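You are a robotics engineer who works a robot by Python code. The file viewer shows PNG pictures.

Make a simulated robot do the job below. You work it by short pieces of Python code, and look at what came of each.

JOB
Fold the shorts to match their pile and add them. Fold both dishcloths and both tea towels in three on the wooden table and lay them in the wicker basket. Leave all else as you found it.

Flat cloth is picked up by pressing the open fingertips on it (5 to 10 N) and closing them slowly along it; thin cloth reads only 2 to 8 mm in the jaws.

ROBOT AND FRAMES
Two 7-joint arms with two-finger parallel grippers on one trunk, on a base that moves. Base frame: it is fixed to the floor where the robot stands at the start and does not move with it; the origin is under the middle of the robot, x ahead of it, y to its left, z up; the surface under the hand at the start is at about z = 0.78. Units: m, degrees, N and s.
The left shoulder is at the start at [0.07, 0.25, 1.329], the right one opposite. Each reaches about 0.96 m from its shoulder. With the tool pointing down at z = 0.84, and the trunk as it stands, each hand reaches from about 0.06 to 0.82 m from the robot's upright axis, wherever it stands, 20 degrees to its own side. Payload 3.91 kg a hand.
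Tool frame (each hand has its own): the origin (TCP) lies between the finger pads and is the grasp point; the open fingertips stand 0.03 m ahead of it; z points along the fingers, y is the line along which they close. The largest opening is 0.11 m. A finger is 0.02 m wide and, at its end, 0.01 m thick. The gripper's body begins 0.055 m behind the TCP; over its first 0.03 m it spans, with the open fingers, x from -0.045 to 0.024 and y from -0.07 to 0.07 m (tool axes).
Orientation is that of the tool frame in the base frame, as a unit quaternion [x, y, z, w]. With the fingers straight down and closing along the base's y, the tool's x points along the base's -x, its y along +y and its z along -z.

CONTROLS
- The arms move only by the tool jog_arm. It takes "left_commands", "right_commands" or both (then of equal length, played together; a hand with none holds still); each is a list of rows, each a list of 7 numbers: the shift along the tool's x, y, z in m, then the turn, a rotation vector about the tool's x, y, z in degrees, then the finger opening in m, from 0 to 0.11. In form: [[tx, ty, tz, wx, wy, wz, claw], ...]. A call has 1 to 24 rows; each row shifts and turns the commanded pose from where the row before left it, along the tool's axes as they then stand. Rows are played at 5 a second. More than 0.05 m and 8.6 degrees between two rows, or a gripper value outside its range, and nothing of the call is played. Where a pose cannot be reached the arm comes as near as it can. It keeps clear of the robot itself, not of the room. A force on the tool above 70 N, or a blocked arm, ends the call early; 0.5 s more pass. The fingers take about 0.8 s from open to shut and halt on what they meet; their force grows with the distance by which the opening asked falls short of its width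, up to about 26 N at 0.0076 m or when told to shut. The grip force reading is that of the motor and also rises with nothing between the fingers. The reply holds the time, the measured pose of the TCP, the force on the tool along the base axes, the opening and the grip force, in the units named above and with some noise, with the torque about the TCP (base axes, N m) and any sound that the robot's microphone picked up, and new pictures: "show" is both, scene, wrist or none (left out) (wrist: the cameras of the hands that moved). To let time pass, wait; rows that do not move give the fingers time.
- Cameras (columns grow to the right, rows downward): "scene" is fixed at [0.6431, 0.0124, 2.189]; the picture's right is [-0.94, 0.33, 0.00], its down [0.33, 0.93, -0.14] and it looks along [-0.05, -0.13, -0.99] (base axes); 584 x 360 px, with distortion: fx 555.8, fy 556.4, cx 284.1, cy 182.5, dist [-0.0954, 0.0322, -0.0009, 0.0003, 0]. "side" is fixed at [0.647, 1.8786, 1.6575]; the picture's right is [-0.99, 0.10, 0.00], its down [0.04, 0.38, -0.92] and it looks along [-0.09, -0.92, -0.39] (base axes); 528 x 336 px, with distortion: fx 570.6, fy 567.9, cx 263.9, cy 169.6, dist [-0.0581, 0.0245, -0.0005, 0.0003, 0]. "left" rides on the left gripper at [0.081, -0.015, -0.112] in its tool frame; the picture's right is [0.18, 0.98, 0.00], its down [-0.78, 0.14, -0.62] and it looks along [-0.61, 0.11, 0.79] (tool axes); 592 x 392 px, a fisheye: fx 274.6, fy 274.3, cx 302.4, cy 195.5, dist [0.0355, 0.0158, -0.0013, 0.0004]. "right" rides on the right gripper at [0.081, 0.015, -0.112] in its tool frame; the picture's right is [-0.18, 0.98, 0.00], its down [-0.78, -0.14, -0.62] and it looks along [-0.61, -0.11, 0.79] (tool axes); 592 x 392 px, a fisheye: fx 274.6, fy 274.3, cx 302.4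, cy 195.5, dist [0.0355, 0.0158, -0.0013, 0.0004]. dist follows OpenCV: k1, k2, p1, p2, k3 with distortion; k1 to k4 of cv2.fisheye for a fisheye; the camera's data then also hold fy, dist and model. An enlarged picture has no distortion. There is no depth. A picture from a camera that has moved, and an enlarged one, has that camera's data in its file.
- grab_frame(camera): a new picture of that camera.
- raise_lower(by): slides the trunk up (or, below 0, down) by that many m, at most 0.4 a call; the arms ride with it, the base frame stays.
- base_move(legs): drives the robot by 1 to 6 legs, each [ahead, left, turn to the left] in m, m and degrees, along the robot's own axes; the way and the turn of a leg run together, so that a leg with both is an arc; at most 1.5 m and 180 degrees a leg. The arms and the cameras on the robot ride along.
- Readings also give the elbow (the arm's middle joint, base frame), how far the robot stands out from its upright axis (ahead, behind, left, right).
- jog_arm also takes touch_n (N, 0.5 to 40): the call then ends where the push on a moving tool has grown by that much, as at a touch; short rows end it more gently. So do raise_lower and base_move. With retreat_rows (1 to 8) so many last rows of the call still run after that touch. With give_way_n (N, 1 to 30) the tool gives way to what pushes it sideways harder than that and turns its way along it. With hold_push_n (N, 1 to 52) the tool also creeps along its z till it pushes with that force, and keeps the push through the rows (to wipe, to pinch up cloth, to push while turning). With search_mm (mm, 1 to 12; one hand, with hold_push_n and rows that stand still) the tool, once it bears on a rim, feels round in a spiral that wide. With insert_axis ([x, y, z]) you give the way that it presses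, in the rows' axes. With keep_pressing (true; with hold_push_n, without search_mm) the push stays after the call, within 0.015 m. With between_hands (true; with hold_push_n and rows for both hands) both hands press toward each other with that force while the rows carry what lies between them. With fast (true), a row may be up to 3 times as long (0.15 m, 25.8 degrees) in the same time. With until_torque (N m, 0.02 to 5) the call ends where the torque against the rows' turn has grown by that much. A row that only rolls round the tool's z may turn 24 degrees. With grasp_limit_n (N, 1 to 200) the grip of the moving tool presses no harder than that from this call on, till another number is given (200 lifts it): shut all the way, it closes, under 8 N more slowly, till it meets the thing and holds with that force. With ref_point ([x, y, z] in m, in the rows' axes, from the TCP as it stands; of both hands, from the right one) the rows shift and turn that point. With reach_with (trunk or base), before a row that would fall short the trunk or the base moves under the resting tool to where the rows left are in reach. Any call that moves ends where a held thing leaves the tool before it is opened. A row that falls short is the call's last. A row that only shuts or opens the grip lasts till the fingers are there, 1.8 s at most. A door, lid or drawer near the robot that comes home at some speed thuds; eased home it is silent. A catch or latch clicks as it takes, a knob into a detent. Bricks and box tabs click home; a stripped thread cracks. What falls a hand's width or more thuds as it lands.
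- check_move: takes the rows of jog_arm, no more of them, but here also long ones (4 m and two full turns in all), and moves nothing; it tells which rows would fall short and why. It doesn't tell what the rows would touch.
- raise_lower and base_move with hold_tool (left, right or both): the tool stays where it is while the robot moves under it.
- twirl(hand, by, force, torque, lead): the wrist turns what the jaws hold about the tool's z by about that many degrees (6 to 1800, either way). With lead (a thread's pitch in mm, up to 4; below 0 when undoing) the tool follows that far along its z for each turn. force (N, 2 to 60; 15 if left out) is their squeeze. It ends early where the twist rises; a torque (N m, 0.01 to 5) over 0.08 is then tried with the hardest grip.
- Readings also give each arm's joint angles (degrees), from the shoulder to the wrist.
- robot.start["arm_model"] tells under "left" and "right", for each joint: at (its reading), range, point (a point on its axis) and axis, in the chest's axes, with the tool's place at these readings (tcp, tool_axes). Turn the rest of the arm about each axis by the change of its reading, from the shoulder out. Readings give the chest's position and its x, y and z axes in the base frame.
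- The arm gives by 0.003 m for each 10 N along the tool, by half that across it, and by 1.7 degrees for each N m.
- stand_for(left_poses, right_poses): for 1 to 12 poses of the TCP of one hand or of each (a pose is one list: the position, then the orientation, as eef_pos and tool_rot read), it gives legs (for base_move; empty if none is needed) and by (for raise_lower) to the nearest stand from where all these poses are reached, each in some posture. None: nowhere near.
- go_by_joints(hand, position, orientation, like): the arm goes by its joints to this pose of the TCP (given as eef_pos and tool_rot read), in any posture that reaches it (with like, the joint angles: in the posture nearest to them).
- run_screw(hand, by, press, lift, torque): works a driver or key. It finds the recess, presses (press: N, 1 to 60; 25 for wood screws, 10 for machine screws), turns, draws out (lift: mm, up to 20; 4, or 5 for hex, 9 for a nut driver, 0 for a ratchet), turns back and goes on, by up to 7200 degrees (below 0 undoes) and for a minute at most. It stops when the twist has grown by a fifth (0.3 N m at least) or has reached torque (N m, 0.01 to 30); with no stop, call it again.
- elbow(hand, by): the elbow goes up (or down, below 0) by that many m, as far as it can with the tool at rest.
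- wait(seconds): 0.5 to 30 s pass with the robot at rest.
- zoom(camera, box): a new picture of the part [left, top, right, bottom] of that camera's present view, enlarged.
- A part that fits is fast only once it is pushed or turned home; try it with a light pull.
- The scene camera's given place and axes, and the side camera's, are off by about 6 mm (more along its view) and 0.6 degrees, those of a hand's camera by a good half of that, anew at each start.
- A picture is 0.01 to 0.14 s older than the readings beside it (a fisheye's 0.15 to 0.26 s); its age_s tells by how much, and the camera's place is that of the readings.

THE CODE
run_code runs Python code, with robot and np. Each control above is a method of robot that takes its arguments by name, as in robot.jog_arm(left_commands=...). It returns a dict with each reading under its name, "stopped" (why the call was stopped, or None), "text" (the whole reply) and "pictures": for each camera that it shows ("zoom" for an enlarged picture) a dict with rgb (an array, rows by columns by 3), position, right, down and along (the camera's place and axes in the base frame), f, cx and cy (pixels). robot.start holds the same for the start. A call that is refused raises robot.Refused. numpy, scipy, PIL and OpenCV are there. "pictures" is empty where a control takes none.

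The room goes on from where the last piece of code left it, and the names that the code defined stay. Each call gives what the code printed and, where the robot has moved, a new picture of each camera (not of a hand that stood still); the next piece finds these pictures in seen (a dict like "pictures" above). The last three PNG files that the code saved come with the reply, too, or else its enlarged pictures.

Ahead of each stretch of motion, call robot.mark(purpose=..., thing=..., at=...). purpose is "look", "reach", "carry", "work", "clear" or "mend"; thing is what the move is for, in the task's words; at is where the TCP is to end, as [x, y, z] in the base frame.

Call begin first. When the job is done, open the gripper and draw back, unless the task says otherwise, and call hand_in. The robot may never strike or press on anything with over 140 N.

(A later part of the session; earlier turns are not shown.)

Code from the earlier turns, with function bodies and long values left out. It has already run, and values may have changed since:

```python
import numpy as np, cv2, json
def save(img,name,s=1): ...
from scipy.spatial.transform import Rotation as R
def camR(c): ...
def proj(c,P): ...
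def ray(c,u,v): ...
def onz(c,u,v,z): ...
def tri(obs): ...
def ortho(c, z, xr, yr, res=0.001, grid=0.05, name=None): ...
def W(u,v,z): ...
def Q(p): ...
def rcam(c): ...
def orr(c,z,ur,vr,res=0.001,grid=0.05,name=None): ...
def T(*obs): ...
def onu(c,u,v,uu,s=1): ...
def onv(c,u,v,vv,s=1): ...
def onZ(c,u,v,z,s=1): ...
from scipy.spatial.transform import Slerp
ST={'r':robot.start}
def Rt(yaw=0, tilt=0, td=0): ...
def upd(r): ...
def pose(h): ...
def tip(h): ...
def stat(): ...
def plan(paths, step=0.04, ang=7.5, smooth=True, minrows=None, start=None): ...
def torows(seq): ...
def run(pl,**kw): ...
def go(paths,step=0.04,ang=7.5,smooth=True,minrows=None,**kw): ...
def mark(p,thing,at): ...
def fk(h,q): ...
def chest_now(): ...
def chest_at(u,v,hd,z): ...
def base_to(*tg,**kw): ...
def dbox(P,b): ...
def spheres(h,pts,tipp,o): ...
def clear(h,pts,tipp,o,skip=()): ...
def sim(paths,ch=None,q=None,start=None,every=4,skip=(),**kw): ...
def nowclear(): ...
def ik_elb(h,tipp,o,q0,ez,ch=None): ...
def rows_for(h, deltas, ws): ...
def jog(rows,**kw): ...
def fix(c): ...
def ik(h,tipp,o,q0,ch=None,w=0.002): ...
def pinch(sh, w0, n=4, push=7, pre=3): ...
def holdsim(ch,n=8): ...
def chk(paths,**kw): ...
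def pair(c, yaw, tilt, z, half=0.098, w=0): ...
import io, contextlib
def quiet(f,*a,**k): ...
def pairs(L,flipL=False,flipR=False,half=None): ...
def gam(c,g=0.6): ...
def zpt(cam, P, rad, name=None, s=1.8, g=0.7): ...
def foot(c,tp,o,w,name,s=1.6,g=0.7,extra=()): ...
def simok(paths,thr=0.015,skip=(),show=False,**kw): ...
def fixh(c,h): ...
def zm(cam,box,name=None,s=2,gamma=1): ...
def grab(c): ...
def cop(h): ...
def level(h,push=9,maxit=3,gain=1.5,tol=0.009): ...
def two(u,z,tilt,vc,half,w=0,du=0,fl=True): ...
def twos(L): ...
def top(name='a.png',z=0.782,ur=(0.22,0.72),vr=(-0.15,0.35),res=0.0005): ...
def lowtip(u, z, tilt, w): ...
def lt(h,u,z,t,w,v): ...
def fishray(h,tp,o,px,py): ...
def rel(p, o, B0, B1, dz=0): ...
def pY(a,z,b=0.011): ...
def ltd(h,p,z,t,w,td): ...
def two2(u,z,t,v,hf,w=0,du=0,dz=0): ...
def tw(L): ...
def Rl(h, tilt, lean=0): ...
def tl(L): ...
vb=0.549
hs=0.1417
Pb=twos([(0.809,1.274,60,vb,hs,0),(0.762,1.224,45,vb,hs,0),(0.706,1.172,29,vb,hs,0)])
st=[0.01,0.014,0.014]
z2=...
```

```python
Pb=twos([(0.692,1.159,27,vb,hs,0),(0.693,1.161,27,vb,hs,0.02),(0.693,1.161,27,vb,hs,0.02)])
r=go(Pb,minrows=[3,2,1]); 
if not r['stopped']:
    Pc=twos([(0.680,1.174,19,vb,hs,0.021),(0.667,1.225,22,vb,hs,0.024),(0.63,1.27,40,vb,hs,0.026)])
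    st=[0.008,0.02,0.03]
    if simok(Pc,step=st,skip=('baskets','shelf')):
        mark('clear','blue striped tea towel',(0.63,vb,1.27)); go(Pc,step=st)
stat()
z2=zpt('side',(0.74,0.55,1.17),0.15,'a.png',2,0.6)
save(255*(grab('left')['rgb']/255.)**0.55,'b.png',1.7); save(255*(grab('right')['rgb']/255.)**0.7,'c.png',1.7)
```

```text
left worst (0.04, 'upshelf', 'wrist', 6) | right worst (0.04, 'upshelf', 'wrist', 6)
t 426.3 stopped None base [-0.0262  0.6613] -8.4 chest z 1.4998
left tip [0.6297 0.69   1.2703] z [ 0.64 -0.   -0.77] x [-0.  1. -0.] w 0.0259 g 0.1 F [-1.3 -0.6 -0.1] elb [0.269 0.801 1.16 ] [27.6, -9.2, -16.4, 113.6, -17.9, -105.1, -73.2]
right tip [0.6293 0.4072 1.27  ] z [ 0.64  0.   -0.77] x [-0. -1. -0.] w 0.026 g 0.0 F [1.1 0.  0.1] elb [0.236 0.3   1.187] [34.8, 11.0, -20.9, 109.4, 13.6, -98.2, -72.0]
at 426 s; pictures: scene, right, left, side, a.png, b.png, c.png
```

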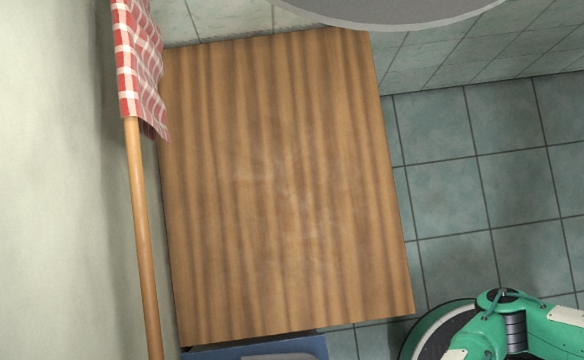

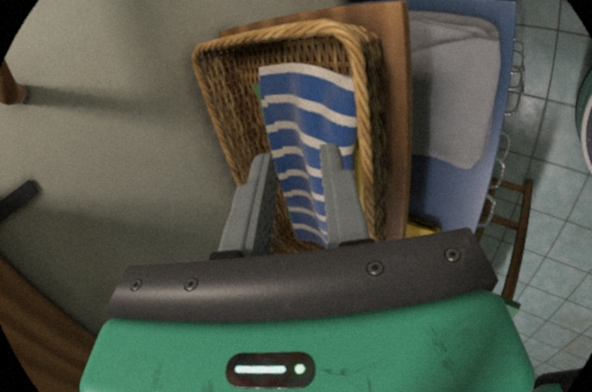

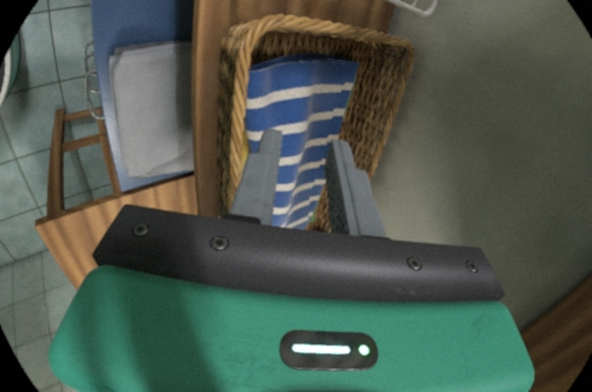

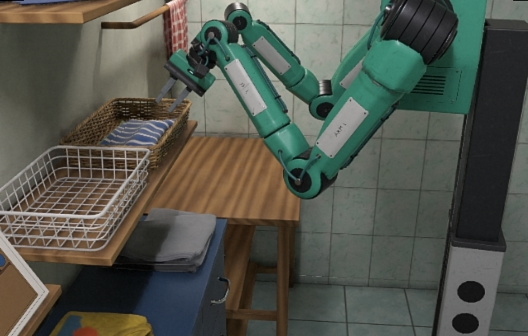

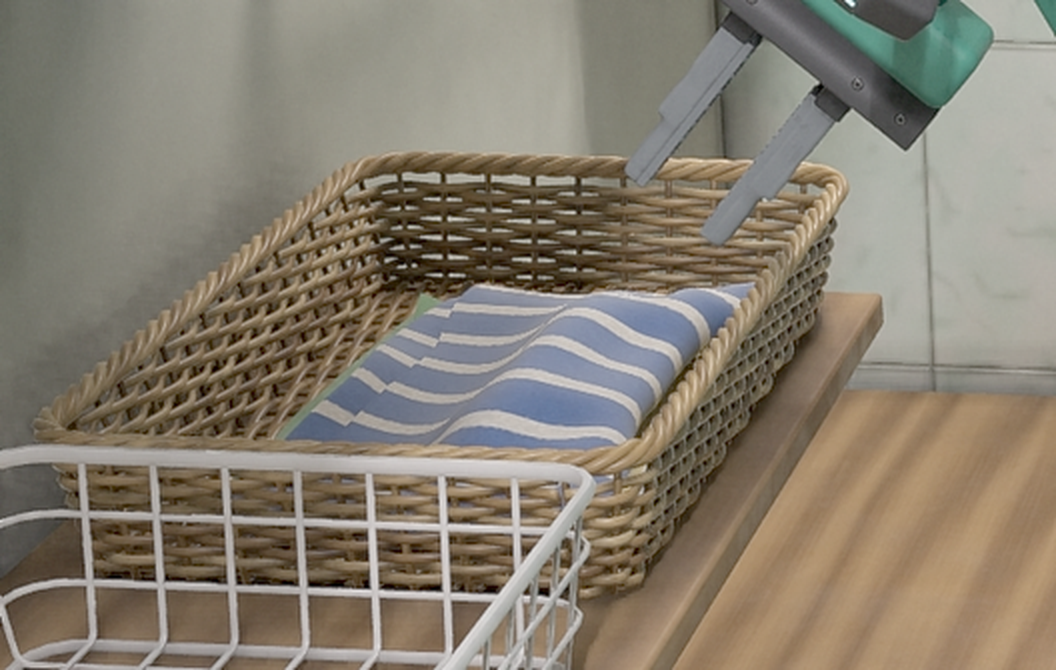

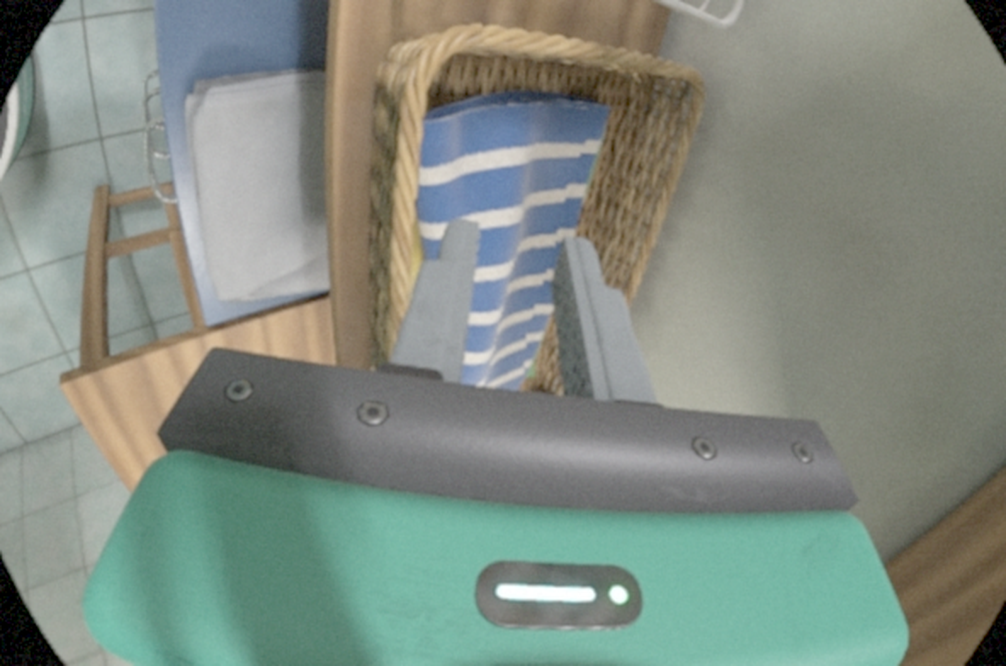

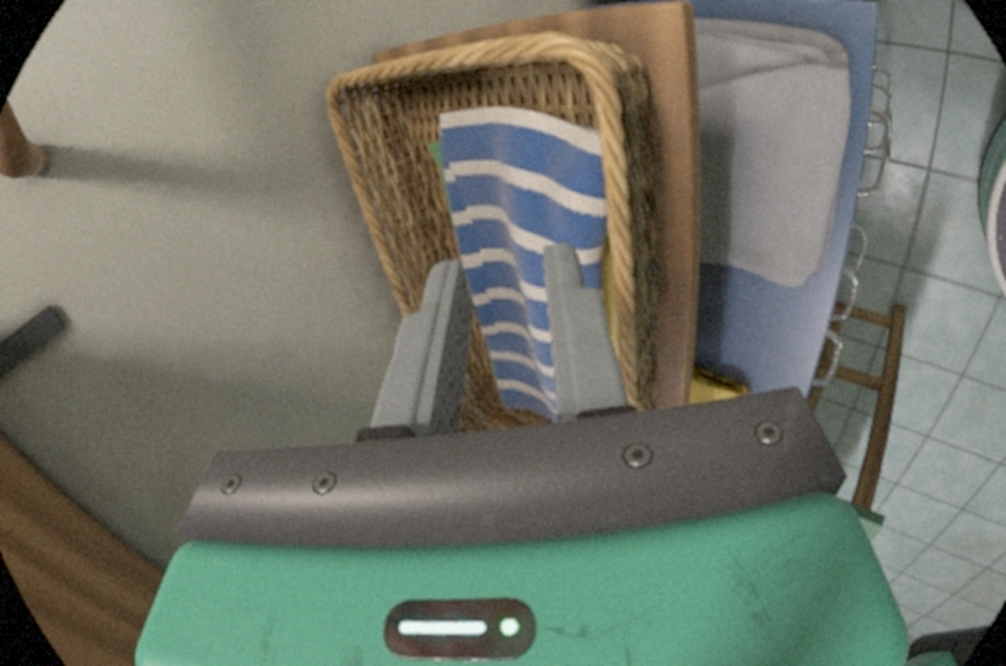

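```python
zs=zm('scene',(60,0,260,150),'a.png',2,0.7)
zd=zm('side',(130,0,230,80),'b.png',2,0.7)
print(zs['rgb'].shape,zd['rgb'].shape)
am=robot.start['arm_model']['right']; print([ (j['range']) for j in am['joints']] if 'joints' in am else am.keys())
```

```text
(359, 584, 3) (335, 528, 3)
dict_keys(['at', 'range', 'point', 'axis', 'slides', 'tcp', 'tool_axes'])
at 426 s; pictures: a.png, b.png
```

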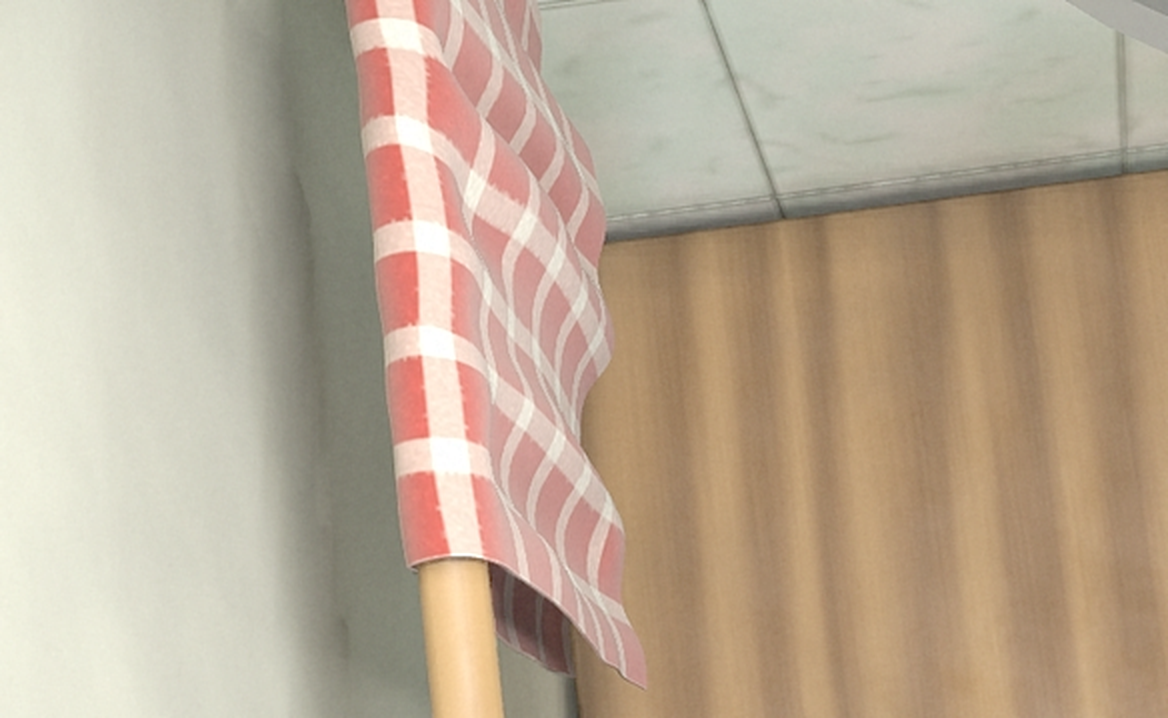

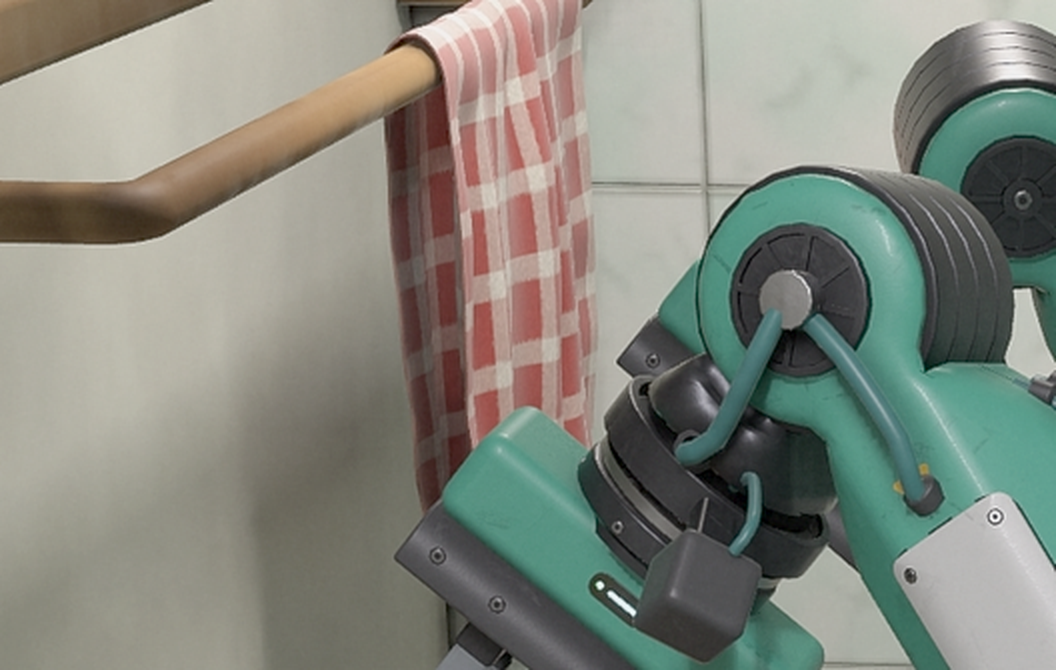

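```python
print(am['range'])
B0=(-0.0262,0.6613,-8.4)
Pd=twos([(0.55,1.27,58,vb,0.14,0.028),(0.49,1.22,80,vb-0.02,0.135,0.03)])
f=io.StringIO()
with contextlib.redirect_stdout(f): qd=sim(Pd,step=0.03)
print(f.getvalue())
```

```text
[[-66.0, 170.0], [-23.0, 147.0], [-147.0, 147.0], [2.0, 144.0], [-164.0, 164.0], [-115.0, 115.0], [-172.0, 172.0]]
l 0 [0.63 0.69 1.27] e0.000 elb [0.27 0.8  1.16] [  28   -9  -16  113  -17 -105  -73] (0.093, 'upshelf', 'wrist')
l 4 [0.53 0.68 1.26] e0.000 elb [0.14 0.88 1.1 ] [  6   1 -35 131 -36 -82 -59] (0.197, 'baskets', 'body')
l 6 [0.49 0.66 1.22] e0.000 elb [0.08 0.94 1.1 ] [ -4   7 -44 126 -59 -65 -37] (0.216, 'baskets', 'body')
left worst (0.093, 'upshelf', 'wrist', 0)
r 0 [0.63 0.41 1.27] e0.000 elb [0.24 0.3  1.19] [ 35  11 -21 109  14 -98 -72] (0.095, 'upshelf', 'wrist')
r 4 [0.53 0.41 1.26] e0.000 elb [0.07 0.27 1.13] [  9  18 -21 132   0 -71 -67] (0.197, 'baskets', 'body')
r 6 [0.49 0.39 1.22] e0.000 elb [-0.05  0.29  1.12] [-10  19 -17 131 -14 -39 -63] (0.216, 'baskets', 'body')
right worst (0.095, 'upshelf', 'wrist', 0)
at 426 s; pictures: none, as the robot has not moved
```

```python
def trial(B1,cz,ln,verbose=False):
    st={h:(*rel(Pd[h][-1][0],Pd[h][-1][1],B0,B1,cz-1.50),0.03) for h in Pd}
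    G={'left':np.array([0.80,-0.122,1.202]),'right':np.array([0.80,-0.372,1.202])}
    P={}
    for h in G:
        o=Rl(h,143,ln[h]); zz=o.apply([0,0,1]); p0=np.array(st[h][0])
        mid=(p0+G[h]-0.1*zz)/2
        P[h]=[(mid,Rl(h,112,ln[h]),0.03),(G[h]-0.07*zz,o,0.03),(G[h],o,0.03)]
    pl=plan(P,start=st,step=0.04); res={}
    ch=chest_at(*B1,cz)
    for h,s in pl.items():
        qq=qd[h].copy(); worst=(9,); em=0
        for i,(p,o,w) in enumerate(s):
            tp=p+o.apply([0,0,0.03]); qq,e,pts=ik(h,tp,o,qq,ch); c=clear(h,pts,tp,o,('towels',)); worst=min(worst,c[0]); em=max(em,e)
        res[h]=(round(em,3),worst,np.round(pts[3],2),np.round(qq).astype(int))
    return res
for B1,cz,ln in [((0.02,0.03,-15),1.29,(-15,-22)),((0.02,0.03,-15),1.22,(-15,-22)),((0.02,0.06,-20),1.25,(-20,-22)),((0.02,0.0,-10),1.27,(-15,-22)),((0.0,0.04,-12),1.25,(-15,-22))]:
    r=trial(B1,cz,dict(left=ln[0],right=ln[1])); print(B1,cz,ln)
    for h in r: print('  ',h,r[h])
```

```text
(0.02, 0.03, -15) 1.29 (-15, -22)
   left (np.float64(0.0), (0.073, 'table', 'elbow'), array([0.46, 0.24, 1.03]), array([  46,   11,  -53,   69, -114,  -55,   30]))
   right (np.float64(0.0), (0.046, 'swall', 'cam'), array([ 0.32, -0.2 ,  1.02]), array([ 42, -16,  12,  56,  -3,  45, -90]))
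(0.02, 0.03, -15) 1.22 (-15, -22)
   left (np.float64(0.0), (0.005, 'table', 'elbow'), array([0.47, 0.24, 0.97]), array([  49,   12,  -50,   75, -108,  -48,   23]))
   right (np.float64(0.0), (0.046, 'swall', 'cam'), array([ 0.33, -0.19,  0.96]), array([ 44, -17,  11,  63,  -1,  35, -93]))
(0.02, 0.06, -20) 1.25 (-20, -22)
   left (np.float64(0.0), (0.033, 'table', 'elbow'), array([0.48, 0.27, 0.99]), array([  46,   17,  -50,   77, -110,  -47,   24]))
   right (np.float64(0.0), (0.046, 'swall', 'cam'), array([ 0.32, -0.19,  1.01]), array([ 48, -18,  12,  51,  -5,  43, -88]))
(0.02, 0.0, -10) 1.27 (-15, -22)
   left (np.float64(0.0), (0.062, 'table', 'elbow'), array([0.44, 0.23, 1.01]), array([  48,    9,  -55,   69, -114,  -52,   32]))
   right (np.float64(0.0), (0.029, 'swall', 'elbow'), array([ 0.32, -0.25,  0.97]), array([  38,   -8,    0,   65,   21,   41, -106]))
(0.0, 0.04, -12) 1.25 (-15, -22)
   left (np.float64(0.0), (0.044, 'table', 'elbow'), array([0.45, 0.23, 1.02]), array([  52,    6,  -55,   63, -112,  -52,   31]))
   right (np.float64(0.0), (0.046, 'swall', 'cam'), array([ 0.32, -0.19,  0.99]), array([ 45, -14,  15,  58,  -4,  40, -90]))
at 426 s; pictures: none, as the robot has not moved
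```

```python
B1=(-0.01,0.035,-15); LN={'left':-15,'right':-22}
tgt={'left':((0.565,-0.04,1.31),Rl('left',98,-15)),'right':((0.555,-0.275,1.31),Rl('right',98,-22))}
Pd={}
for h in tgt:
    p,o=rel(tgt[h][0],tgt[h][1],B1,B0,0); p0=tip(h); o0=pose(h)[1]
    om=Slerp([0,1],R.concatenate([o0,o]))(0.45)
    Pd[h]=[((0.575,(p0[1]+p[1])/2,1.30),om,0.028),(p,o,0.03)]; print(h,np.round(p,3))
if simok(Pd,step=0.03,show=True):
    mark('reach','red checked tea towel',(0.76,-0.24,1.15)); go(Pd,step=0.03); stat(); print({k:v for k,v in ST['r'].items() if 'stand' in k})
```

```text
left [0.554 0.653 1.31 ]
right [0.571 0.418 1.31 ]
l 0 [0.63 0.69 1.27] e0.000 elb [0.27 0.8  1.16] [  28   -9  -16  113  -17 -105  -73] (0.093, 'upshelf', 'wrist')
l 3 [0.58 0.68 1.3 ] e0.000 elb [0.21 0.84 1.13] [ 18  -4 -27 126 -24 -90 -67] (0.138, 'upshelf', 'body')
l 6 [0.56 0.66 1.31] e0.000 elb [0.16 0.9  1.11] [  9   3 -35 128 -37 -68 -57] (0.163, 'baskets', 'body')
l 9 [0.55 0.65 1.31] e0.000 elb [0.13 0.93 1.1 ] [  3   8 -37 124 -58 -46 -39] (0.142, 'baskets', 'body')
left worst (0.093, 'upshelf', 'wrist', 0)
r 0 [0.63 0.41 1.27] e0.000 elb [0.24 0.3  1.19] [ 35  11 -21 109  14 -98 -72] (0.095, 'upshelf', 'wrist')
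r 3 [0.58 0.41 1.3 ] e0.000 elb [0.17 0.29 1.15] [ 23  14 -24 125  -2 -85 -65] (0.138, 'upshelf', 'body')
r 6 [0.57 0.42 1.31] e0.000 elb [0.11 0.31 1.12] [ 14  13 -27 126 -23 -65 -55] (0.148, 'baskets', 'body')
r 9 [0.57 0.42 1.31] e0.000 elb [0.06 0.35 1.11] [  6   8 -27 120 -54 -44 -35] (0.117, 'baskets', 'body')
right worst (0.095, 'upshelf', 'wrist', 0)

t 428.7 stopped None base [-0.0262  0.6613] -8.4 chest z 1.4993
left tip [0.5541 0.6532 1.3091] z [ 0.98 -0.14  0.14] x [0.14 0.99 0.03] w 0.0288 g 0.0 F [-1.  -0.6 -0.6] elb [0.114 0.923 1.101] [1.7, 5.8, -35.4, 124.0, -58.8, -43.3, -40.6]
right tip [0.5712 0.4186 1.3098] z [ 0.96 -0.26  0.13] x [-0.26 -0.96 -0.05] w 0.029 g 0.0 F [1.4 0.2 0.6] elb [0.057 0.356 1.105] [5.4, 7.2, -26.2, 120.5, -53.5, -43.0, -36.8]
{'stands out': [0.63, 0.29, 0.36, 0.36]}
at 429 s; pictures: scene, right, left, side
```

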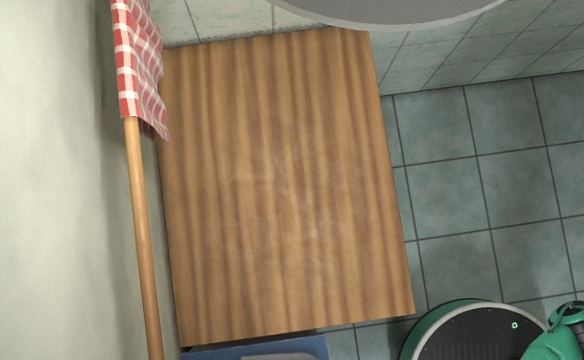

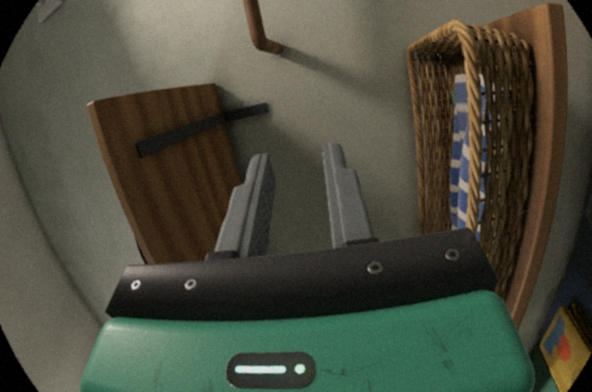

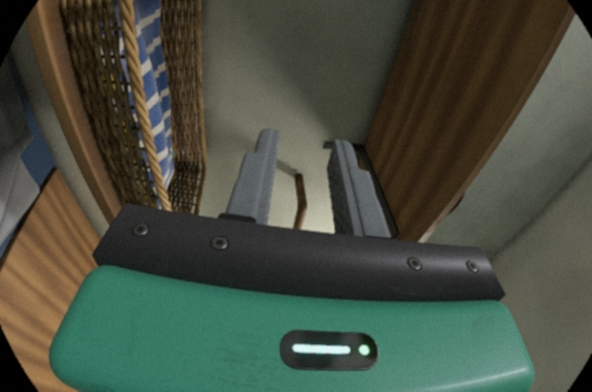

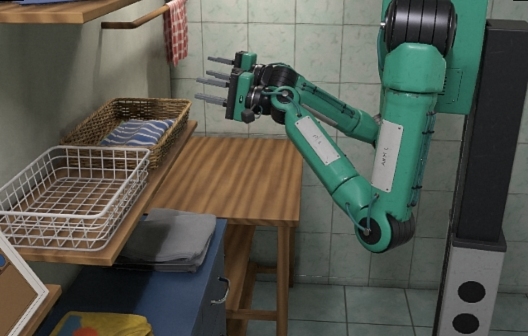

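```python
r=base_to(B1)
if not r['stopped']: upd(robot.raise_lower(by=-0.20))
stat()
cl=grab('left'); cr=grab('right'); save(255*(cl['rgb']/255.)**0.7,'a.png',1.7); save(255*(cr['rgb']/255.)**0.7,'b.png',1.7)
zd=zm('side',(140,10,220,80),'c.png',2,0.7)
```

```text
[[0.1429631423357916, -0.6103625609657497, -6.600000000000001]] None
t 435.3 stopped None base [-0.0132  0.0411] -16.8 chest z 1.2994
left tip [ 0.5563 -0.0497  1.1107] z [ 0.95 -0.28  0.14] x [0.28 0.96 0.03] w 0.0288 g 0.1 F [-1.1 -0.4 -0.3] elb [0.16  0.278 0.901] [1.8, 5.8, -35.4, 124.1, -58.6, -43.5, -40.8]
right tip [ 0.5413 -0.2844  1.111 ] z [ 0.91 -0.39  0.13] x [-0.39 -0.92 -0.05] w 0.029 g 0.0 F [ 1.1 -0.3  0.6] elb [ 0.025 -0.275  0.905] [5.5, 7.1, -26.1, 120.5, -53.3, -43.1, -37.0]
at 435 s; pictures: scene, right, left, side, a.png, b.png, c.png
```

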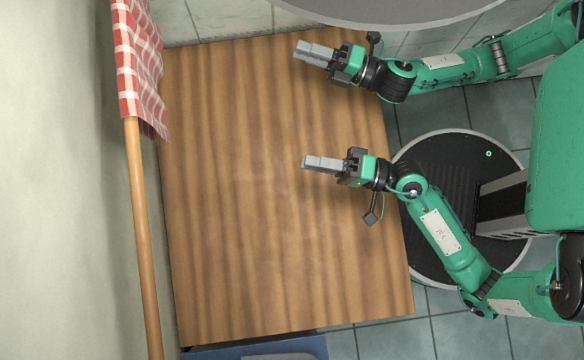

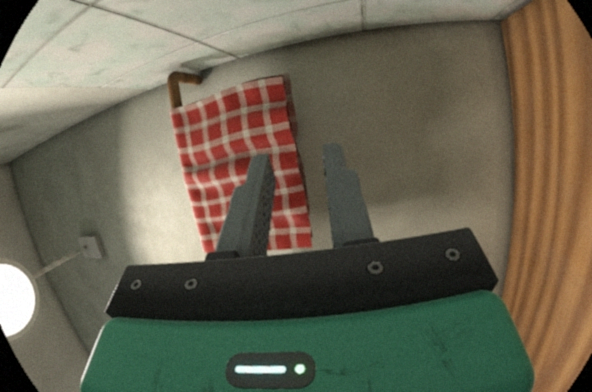

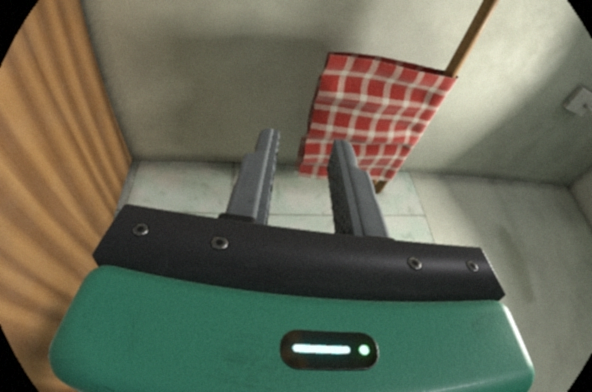

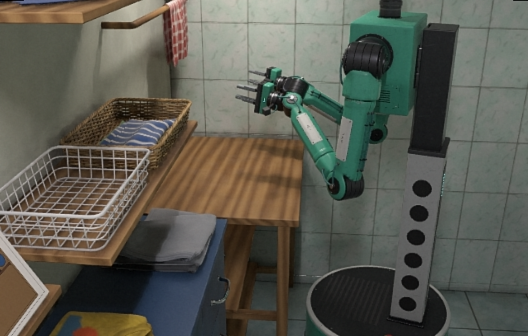

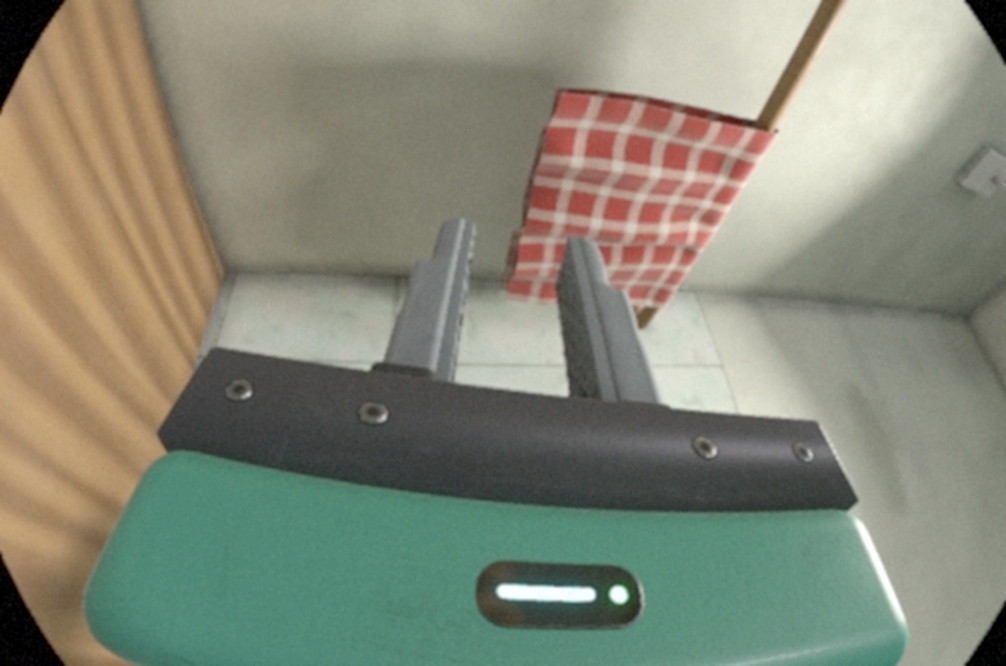

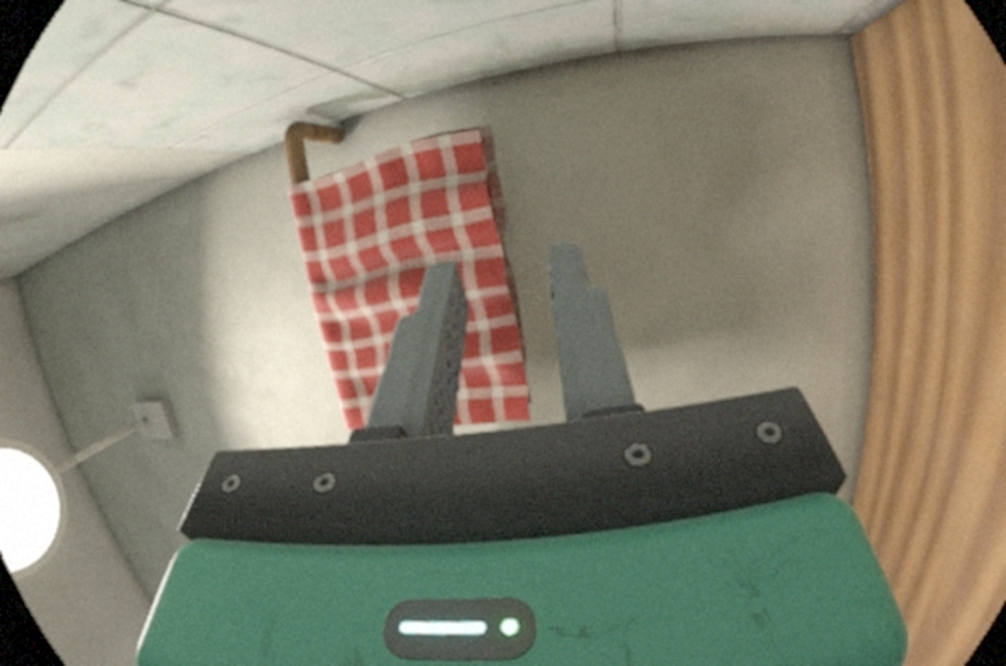

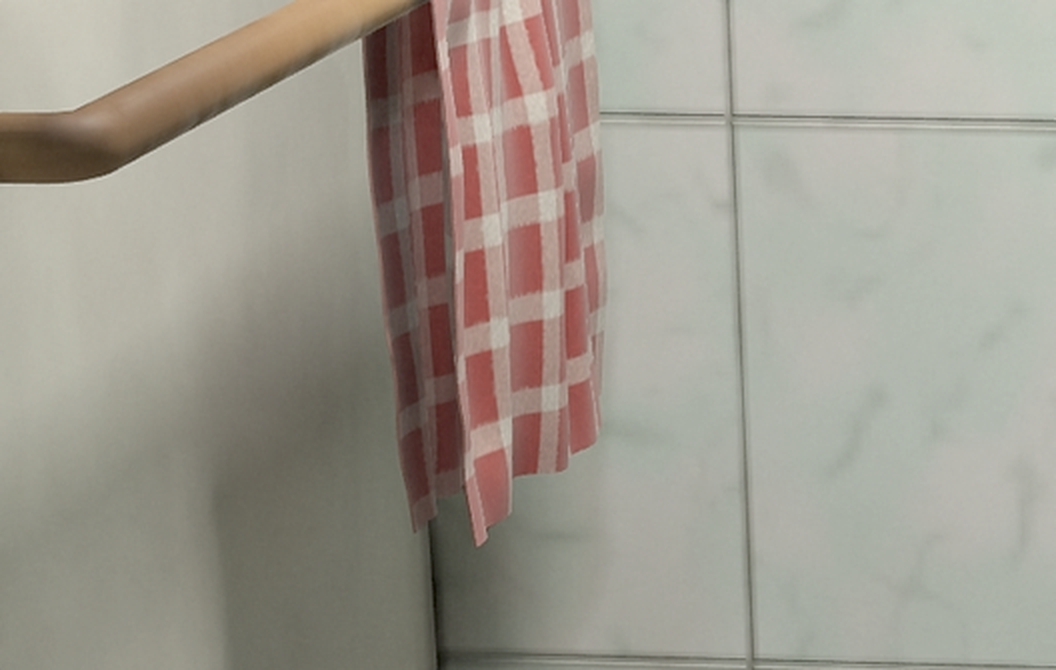

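```python
zl1=zm('left',(270,35,400,195),'a.png',1.5,0.7); zr1=zm('right',(225,60,365,260),'b.png',1.5,0.7)
print(zl1['rgb'].shape,zr1['rgb'].shape)
```

```text
(592, 592, 3) (592, 592, 3)
at 435 s; pictures: a.png, b.png
```

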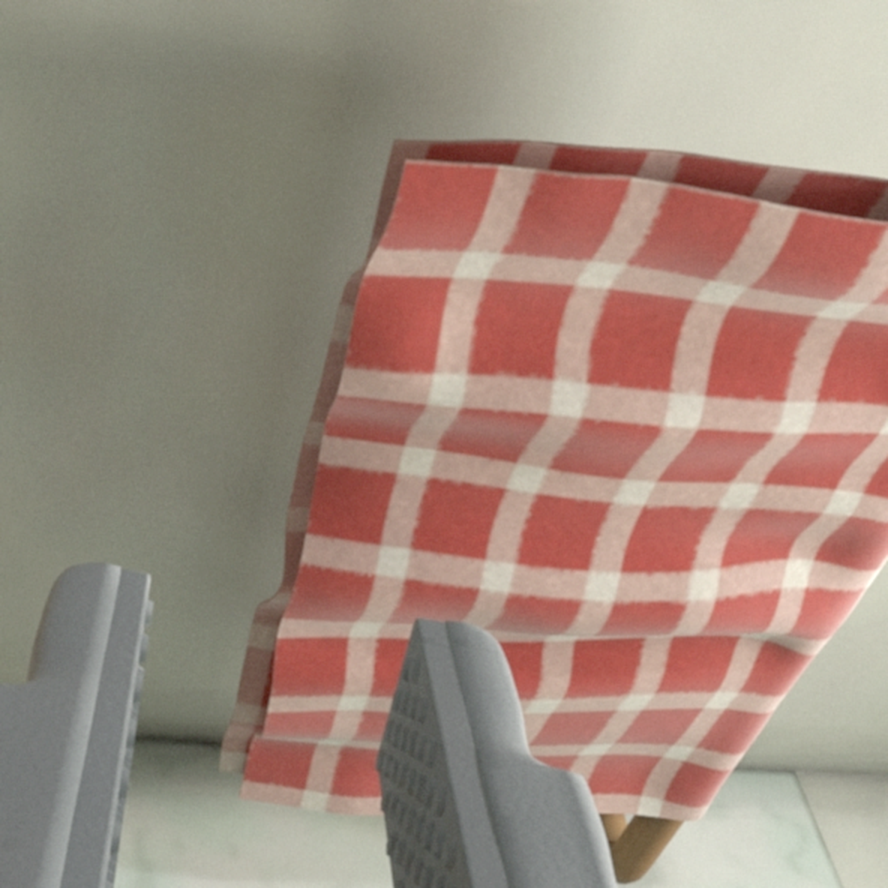

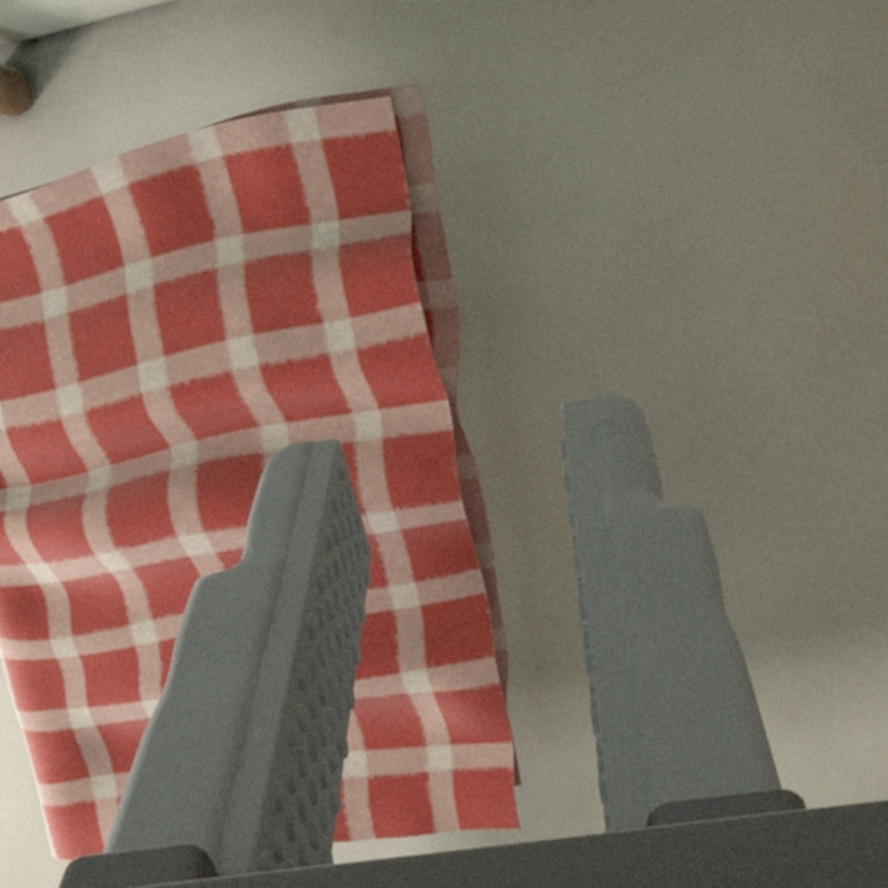

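```python
print('FL',T((zl1,407,160,1.5),(zr1,519,827,1.5)), 'side',T((zl1,407,160,1.5),(zd,477,546,2)))
print('BL',T((zl1,394,140,1.5),(zr1,521,784,1.5)), 'side',T((zl1,394,140,1.5),(zd,415,533,2)))
print('FR',T((zl1,241,797,1.5),(zr1,391,96,1.5)))
print('BR',T((zl1,221,770,1.5),(zr1,421,84,1.5)))
for a,b in [((370,262),(513,756)),((341,382),(497,672)),((321,447),(484,582)),((305,548),(466,513)),((279,628),(450,416)),((268,705),(424,320)),((252,740),(411,224))]:
    print(T((zl1,*a,1.5),(zr1,*b,1.5)))
print('row1 R',T((zl1,312,803,1.5),(zr1,303,124,1.5)),'row1 L',T((zl1,517,169,1.5),(zr1,447,831,1.5)))
```

```text
FL (array([ 0.8041, -0.1008,  1.1804]), array([0.0027, 0.0027])) side (array([ 0.8056, -0.1032,  1.1867]), array([0.0031, 0.0031]))
BL (array([ 0.8313, -0.1083,  1.183 ]), array([0.0027, 0.0027])) side (array([ 0.8325, -0.1106,  1.1895]), array([0.0034, 0.0034]))
FR (array([ 0.8159, -0.3912,  1.1854]), array([0.0021, 0.0021]))
BR (array([ 0.8365, -0.3971,  1.1785]), array([0.0023, 0.0023]))
(array([ 0.8069, -0.1318,  1.1784]), array([0.0025, 0.0025]))
(array([ 0.8043, -0.1698,  1.1785]), array([0.0023, 0.0023]))
(array([ 0.8185, -0.2043,  1.1814]), array([0.0024, 0.0024]))
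(array([ 0.8039, -0.2359,  1.1806]), array([0.0026, 0.0026]))
(array([ 0.8028, -0.274 ,  1.1794]), array([0.0017, 0.0017]))
(array([ 0.7974, -0.3104,  1.1817]), array([0.0015, 0.0015]))
(array([ 0.8096, -0.3454,  1.1831]), array([0.0009, 0.0009]))
row1 R (array([ 0.8109, -0.3873,  1.2183]), array([0.0012, 0.0012])) row1 L (array([ 0.806 , -0.0998,  1.2124]), array([0.0026, 0.0026]))
at 435 s; pictures: none, as the robot has not moved
```

```python
LN={'left':-15,'right':-24}
G={'left':np.array([0.8055,-0.115,1.2025]),'right':np.array([0.8135,-0.380,1.2075])}
P={}
for h in G:
    o=Rl(h,143,LN[h]); zz=o.apply([0,0,1]); p0=tip(h); pe=G[h]-0.055*zz
    P[h]=[(p0+(pe-0.05*zz-p0)*0.6+np.array([0,0,0.0]),Rl(h,122,LN[h]),0.029),(pe,o,0.028)]; print(h,np.round(P[h][0][0],3),np.round(pe,3))
if simok(P,step=0.03,skip=('towels',),show=True):
    mark('reach','red checked tea towel',tuple(G['right'])); go(P,step=0.03); stat()
    zl2=zpt('left',(0.81,-0.115,1.19),0.06,'a.png',1.5,0.7); zr2=zpt('right',(0.815,-0.38,1.19),0.06,'b.png',1.5,0.7)
    zd2=zm('side',(150,20,230,100),'c.png',2,0.7)
```

```text
left [ 0.669 -0.073  1.117] [ 0.774 -0.101  1.16 ]
right [ 0.67  -0.316  1.123] [ 0.783 -0.358  1.167]
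l 0 [ 0.56 -0.05  1.11] e0.000 elb [0.16 0.28 0.9 ] [  2   6 -35 124 -58 -43 -41] (0.126, 'table', 'elbow')
l 3 [ 0.63 -0.06  1.11] e0.000 elb [0.22 0.27 0.91] [ 10   7 -33 108 -84 -34 -14] (0.094, 'table', 'elbow')
l 6 [ 0.69 -0.08  1.12] e0.000 elb [0.31 0.28 0.95] [  24   13  -41   90 -106  -43   15] (0.101, 'table', 'elbow')
l 9 [ 0.75 -0.09  1.15] e0.000 elb [0.39 0.26 1.  ] [  38   12  -48   70 -118  -53   32] (0.151, 'wall', 'body')
l 10 [ 0.77 -0.1   1.16] e0.000 elb [0.41 0.24 1.02] [  43   11  -50   63 -122  -58   38] (0.123, 'wall', 'body')
left worst (0.087, 'table', 'elbow', 4)
r 0 [ 0.54 -0.28  1.11] e0.000 elb [ 0.03 -0.28  0.91] [  6   7 -26 120 -53 -43 -37] (0.124, 'swall', 'elbow')
r 3 [ 0.62 -0.3   1.12] e0.000 elb [ 0.09 -0.27  0.92] [ 15   4 -24 101 -83 -33   0] (0.12, 'swall', 'cam')
r 6 [ 0.69 -0.32  1.13] e0.000 elb [ 0.17 -0.32  0.96] [  30    7  -33   78 -105  -46   36] (0.082, 'swall', 'elbow')
r 9 [ 0.76 -0.35  1.16] e0.000 elb [ 0.26 -0.31  1.03] [  46    3  -39   50 -115  -60   61] (0.075, 'swall', 'cam')
r 10 [ 0.78 -0.36  1.17] e0.000 elb [ 0.3  -0.3   1.07] [  53    0  -41   37 -117  -66   70] (0.066, 'swall', 'cam')
right worst (0.066, 'swall', 'cam', 10)

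t 438.5 stopped None base [-0.0132  0.0411] -16.8 chest z 1.2999
left tip [ 0.7741 -0.1013  1.1583] z [ 0.58 -0.26  0.77] x [0.16 0.97 0.2 ] w 0.0288 g 0.1 F [-0.5  0.3 -0.2] elb [0.4   0.237 1.01 ] [41.1, 10.3, -46.7, 64.2, -124.7, -55.9, 37.8]
right tip [ 0.7833 -0.3582  1.1657] z [ 0.55 -0.41  0.73] x [-0.25 -0.91 -0.33] w 0.029 g 0.0 F [ 0.8 -0.   0.8] elb [ 0.292 -0.299  1.06 ] [50.9, 0.0, -37.6, 39.9, -120.5, -64.7, 69.5]
at 439 s; pictures: scene, right, left, side, a.png, b.png, c.png
```

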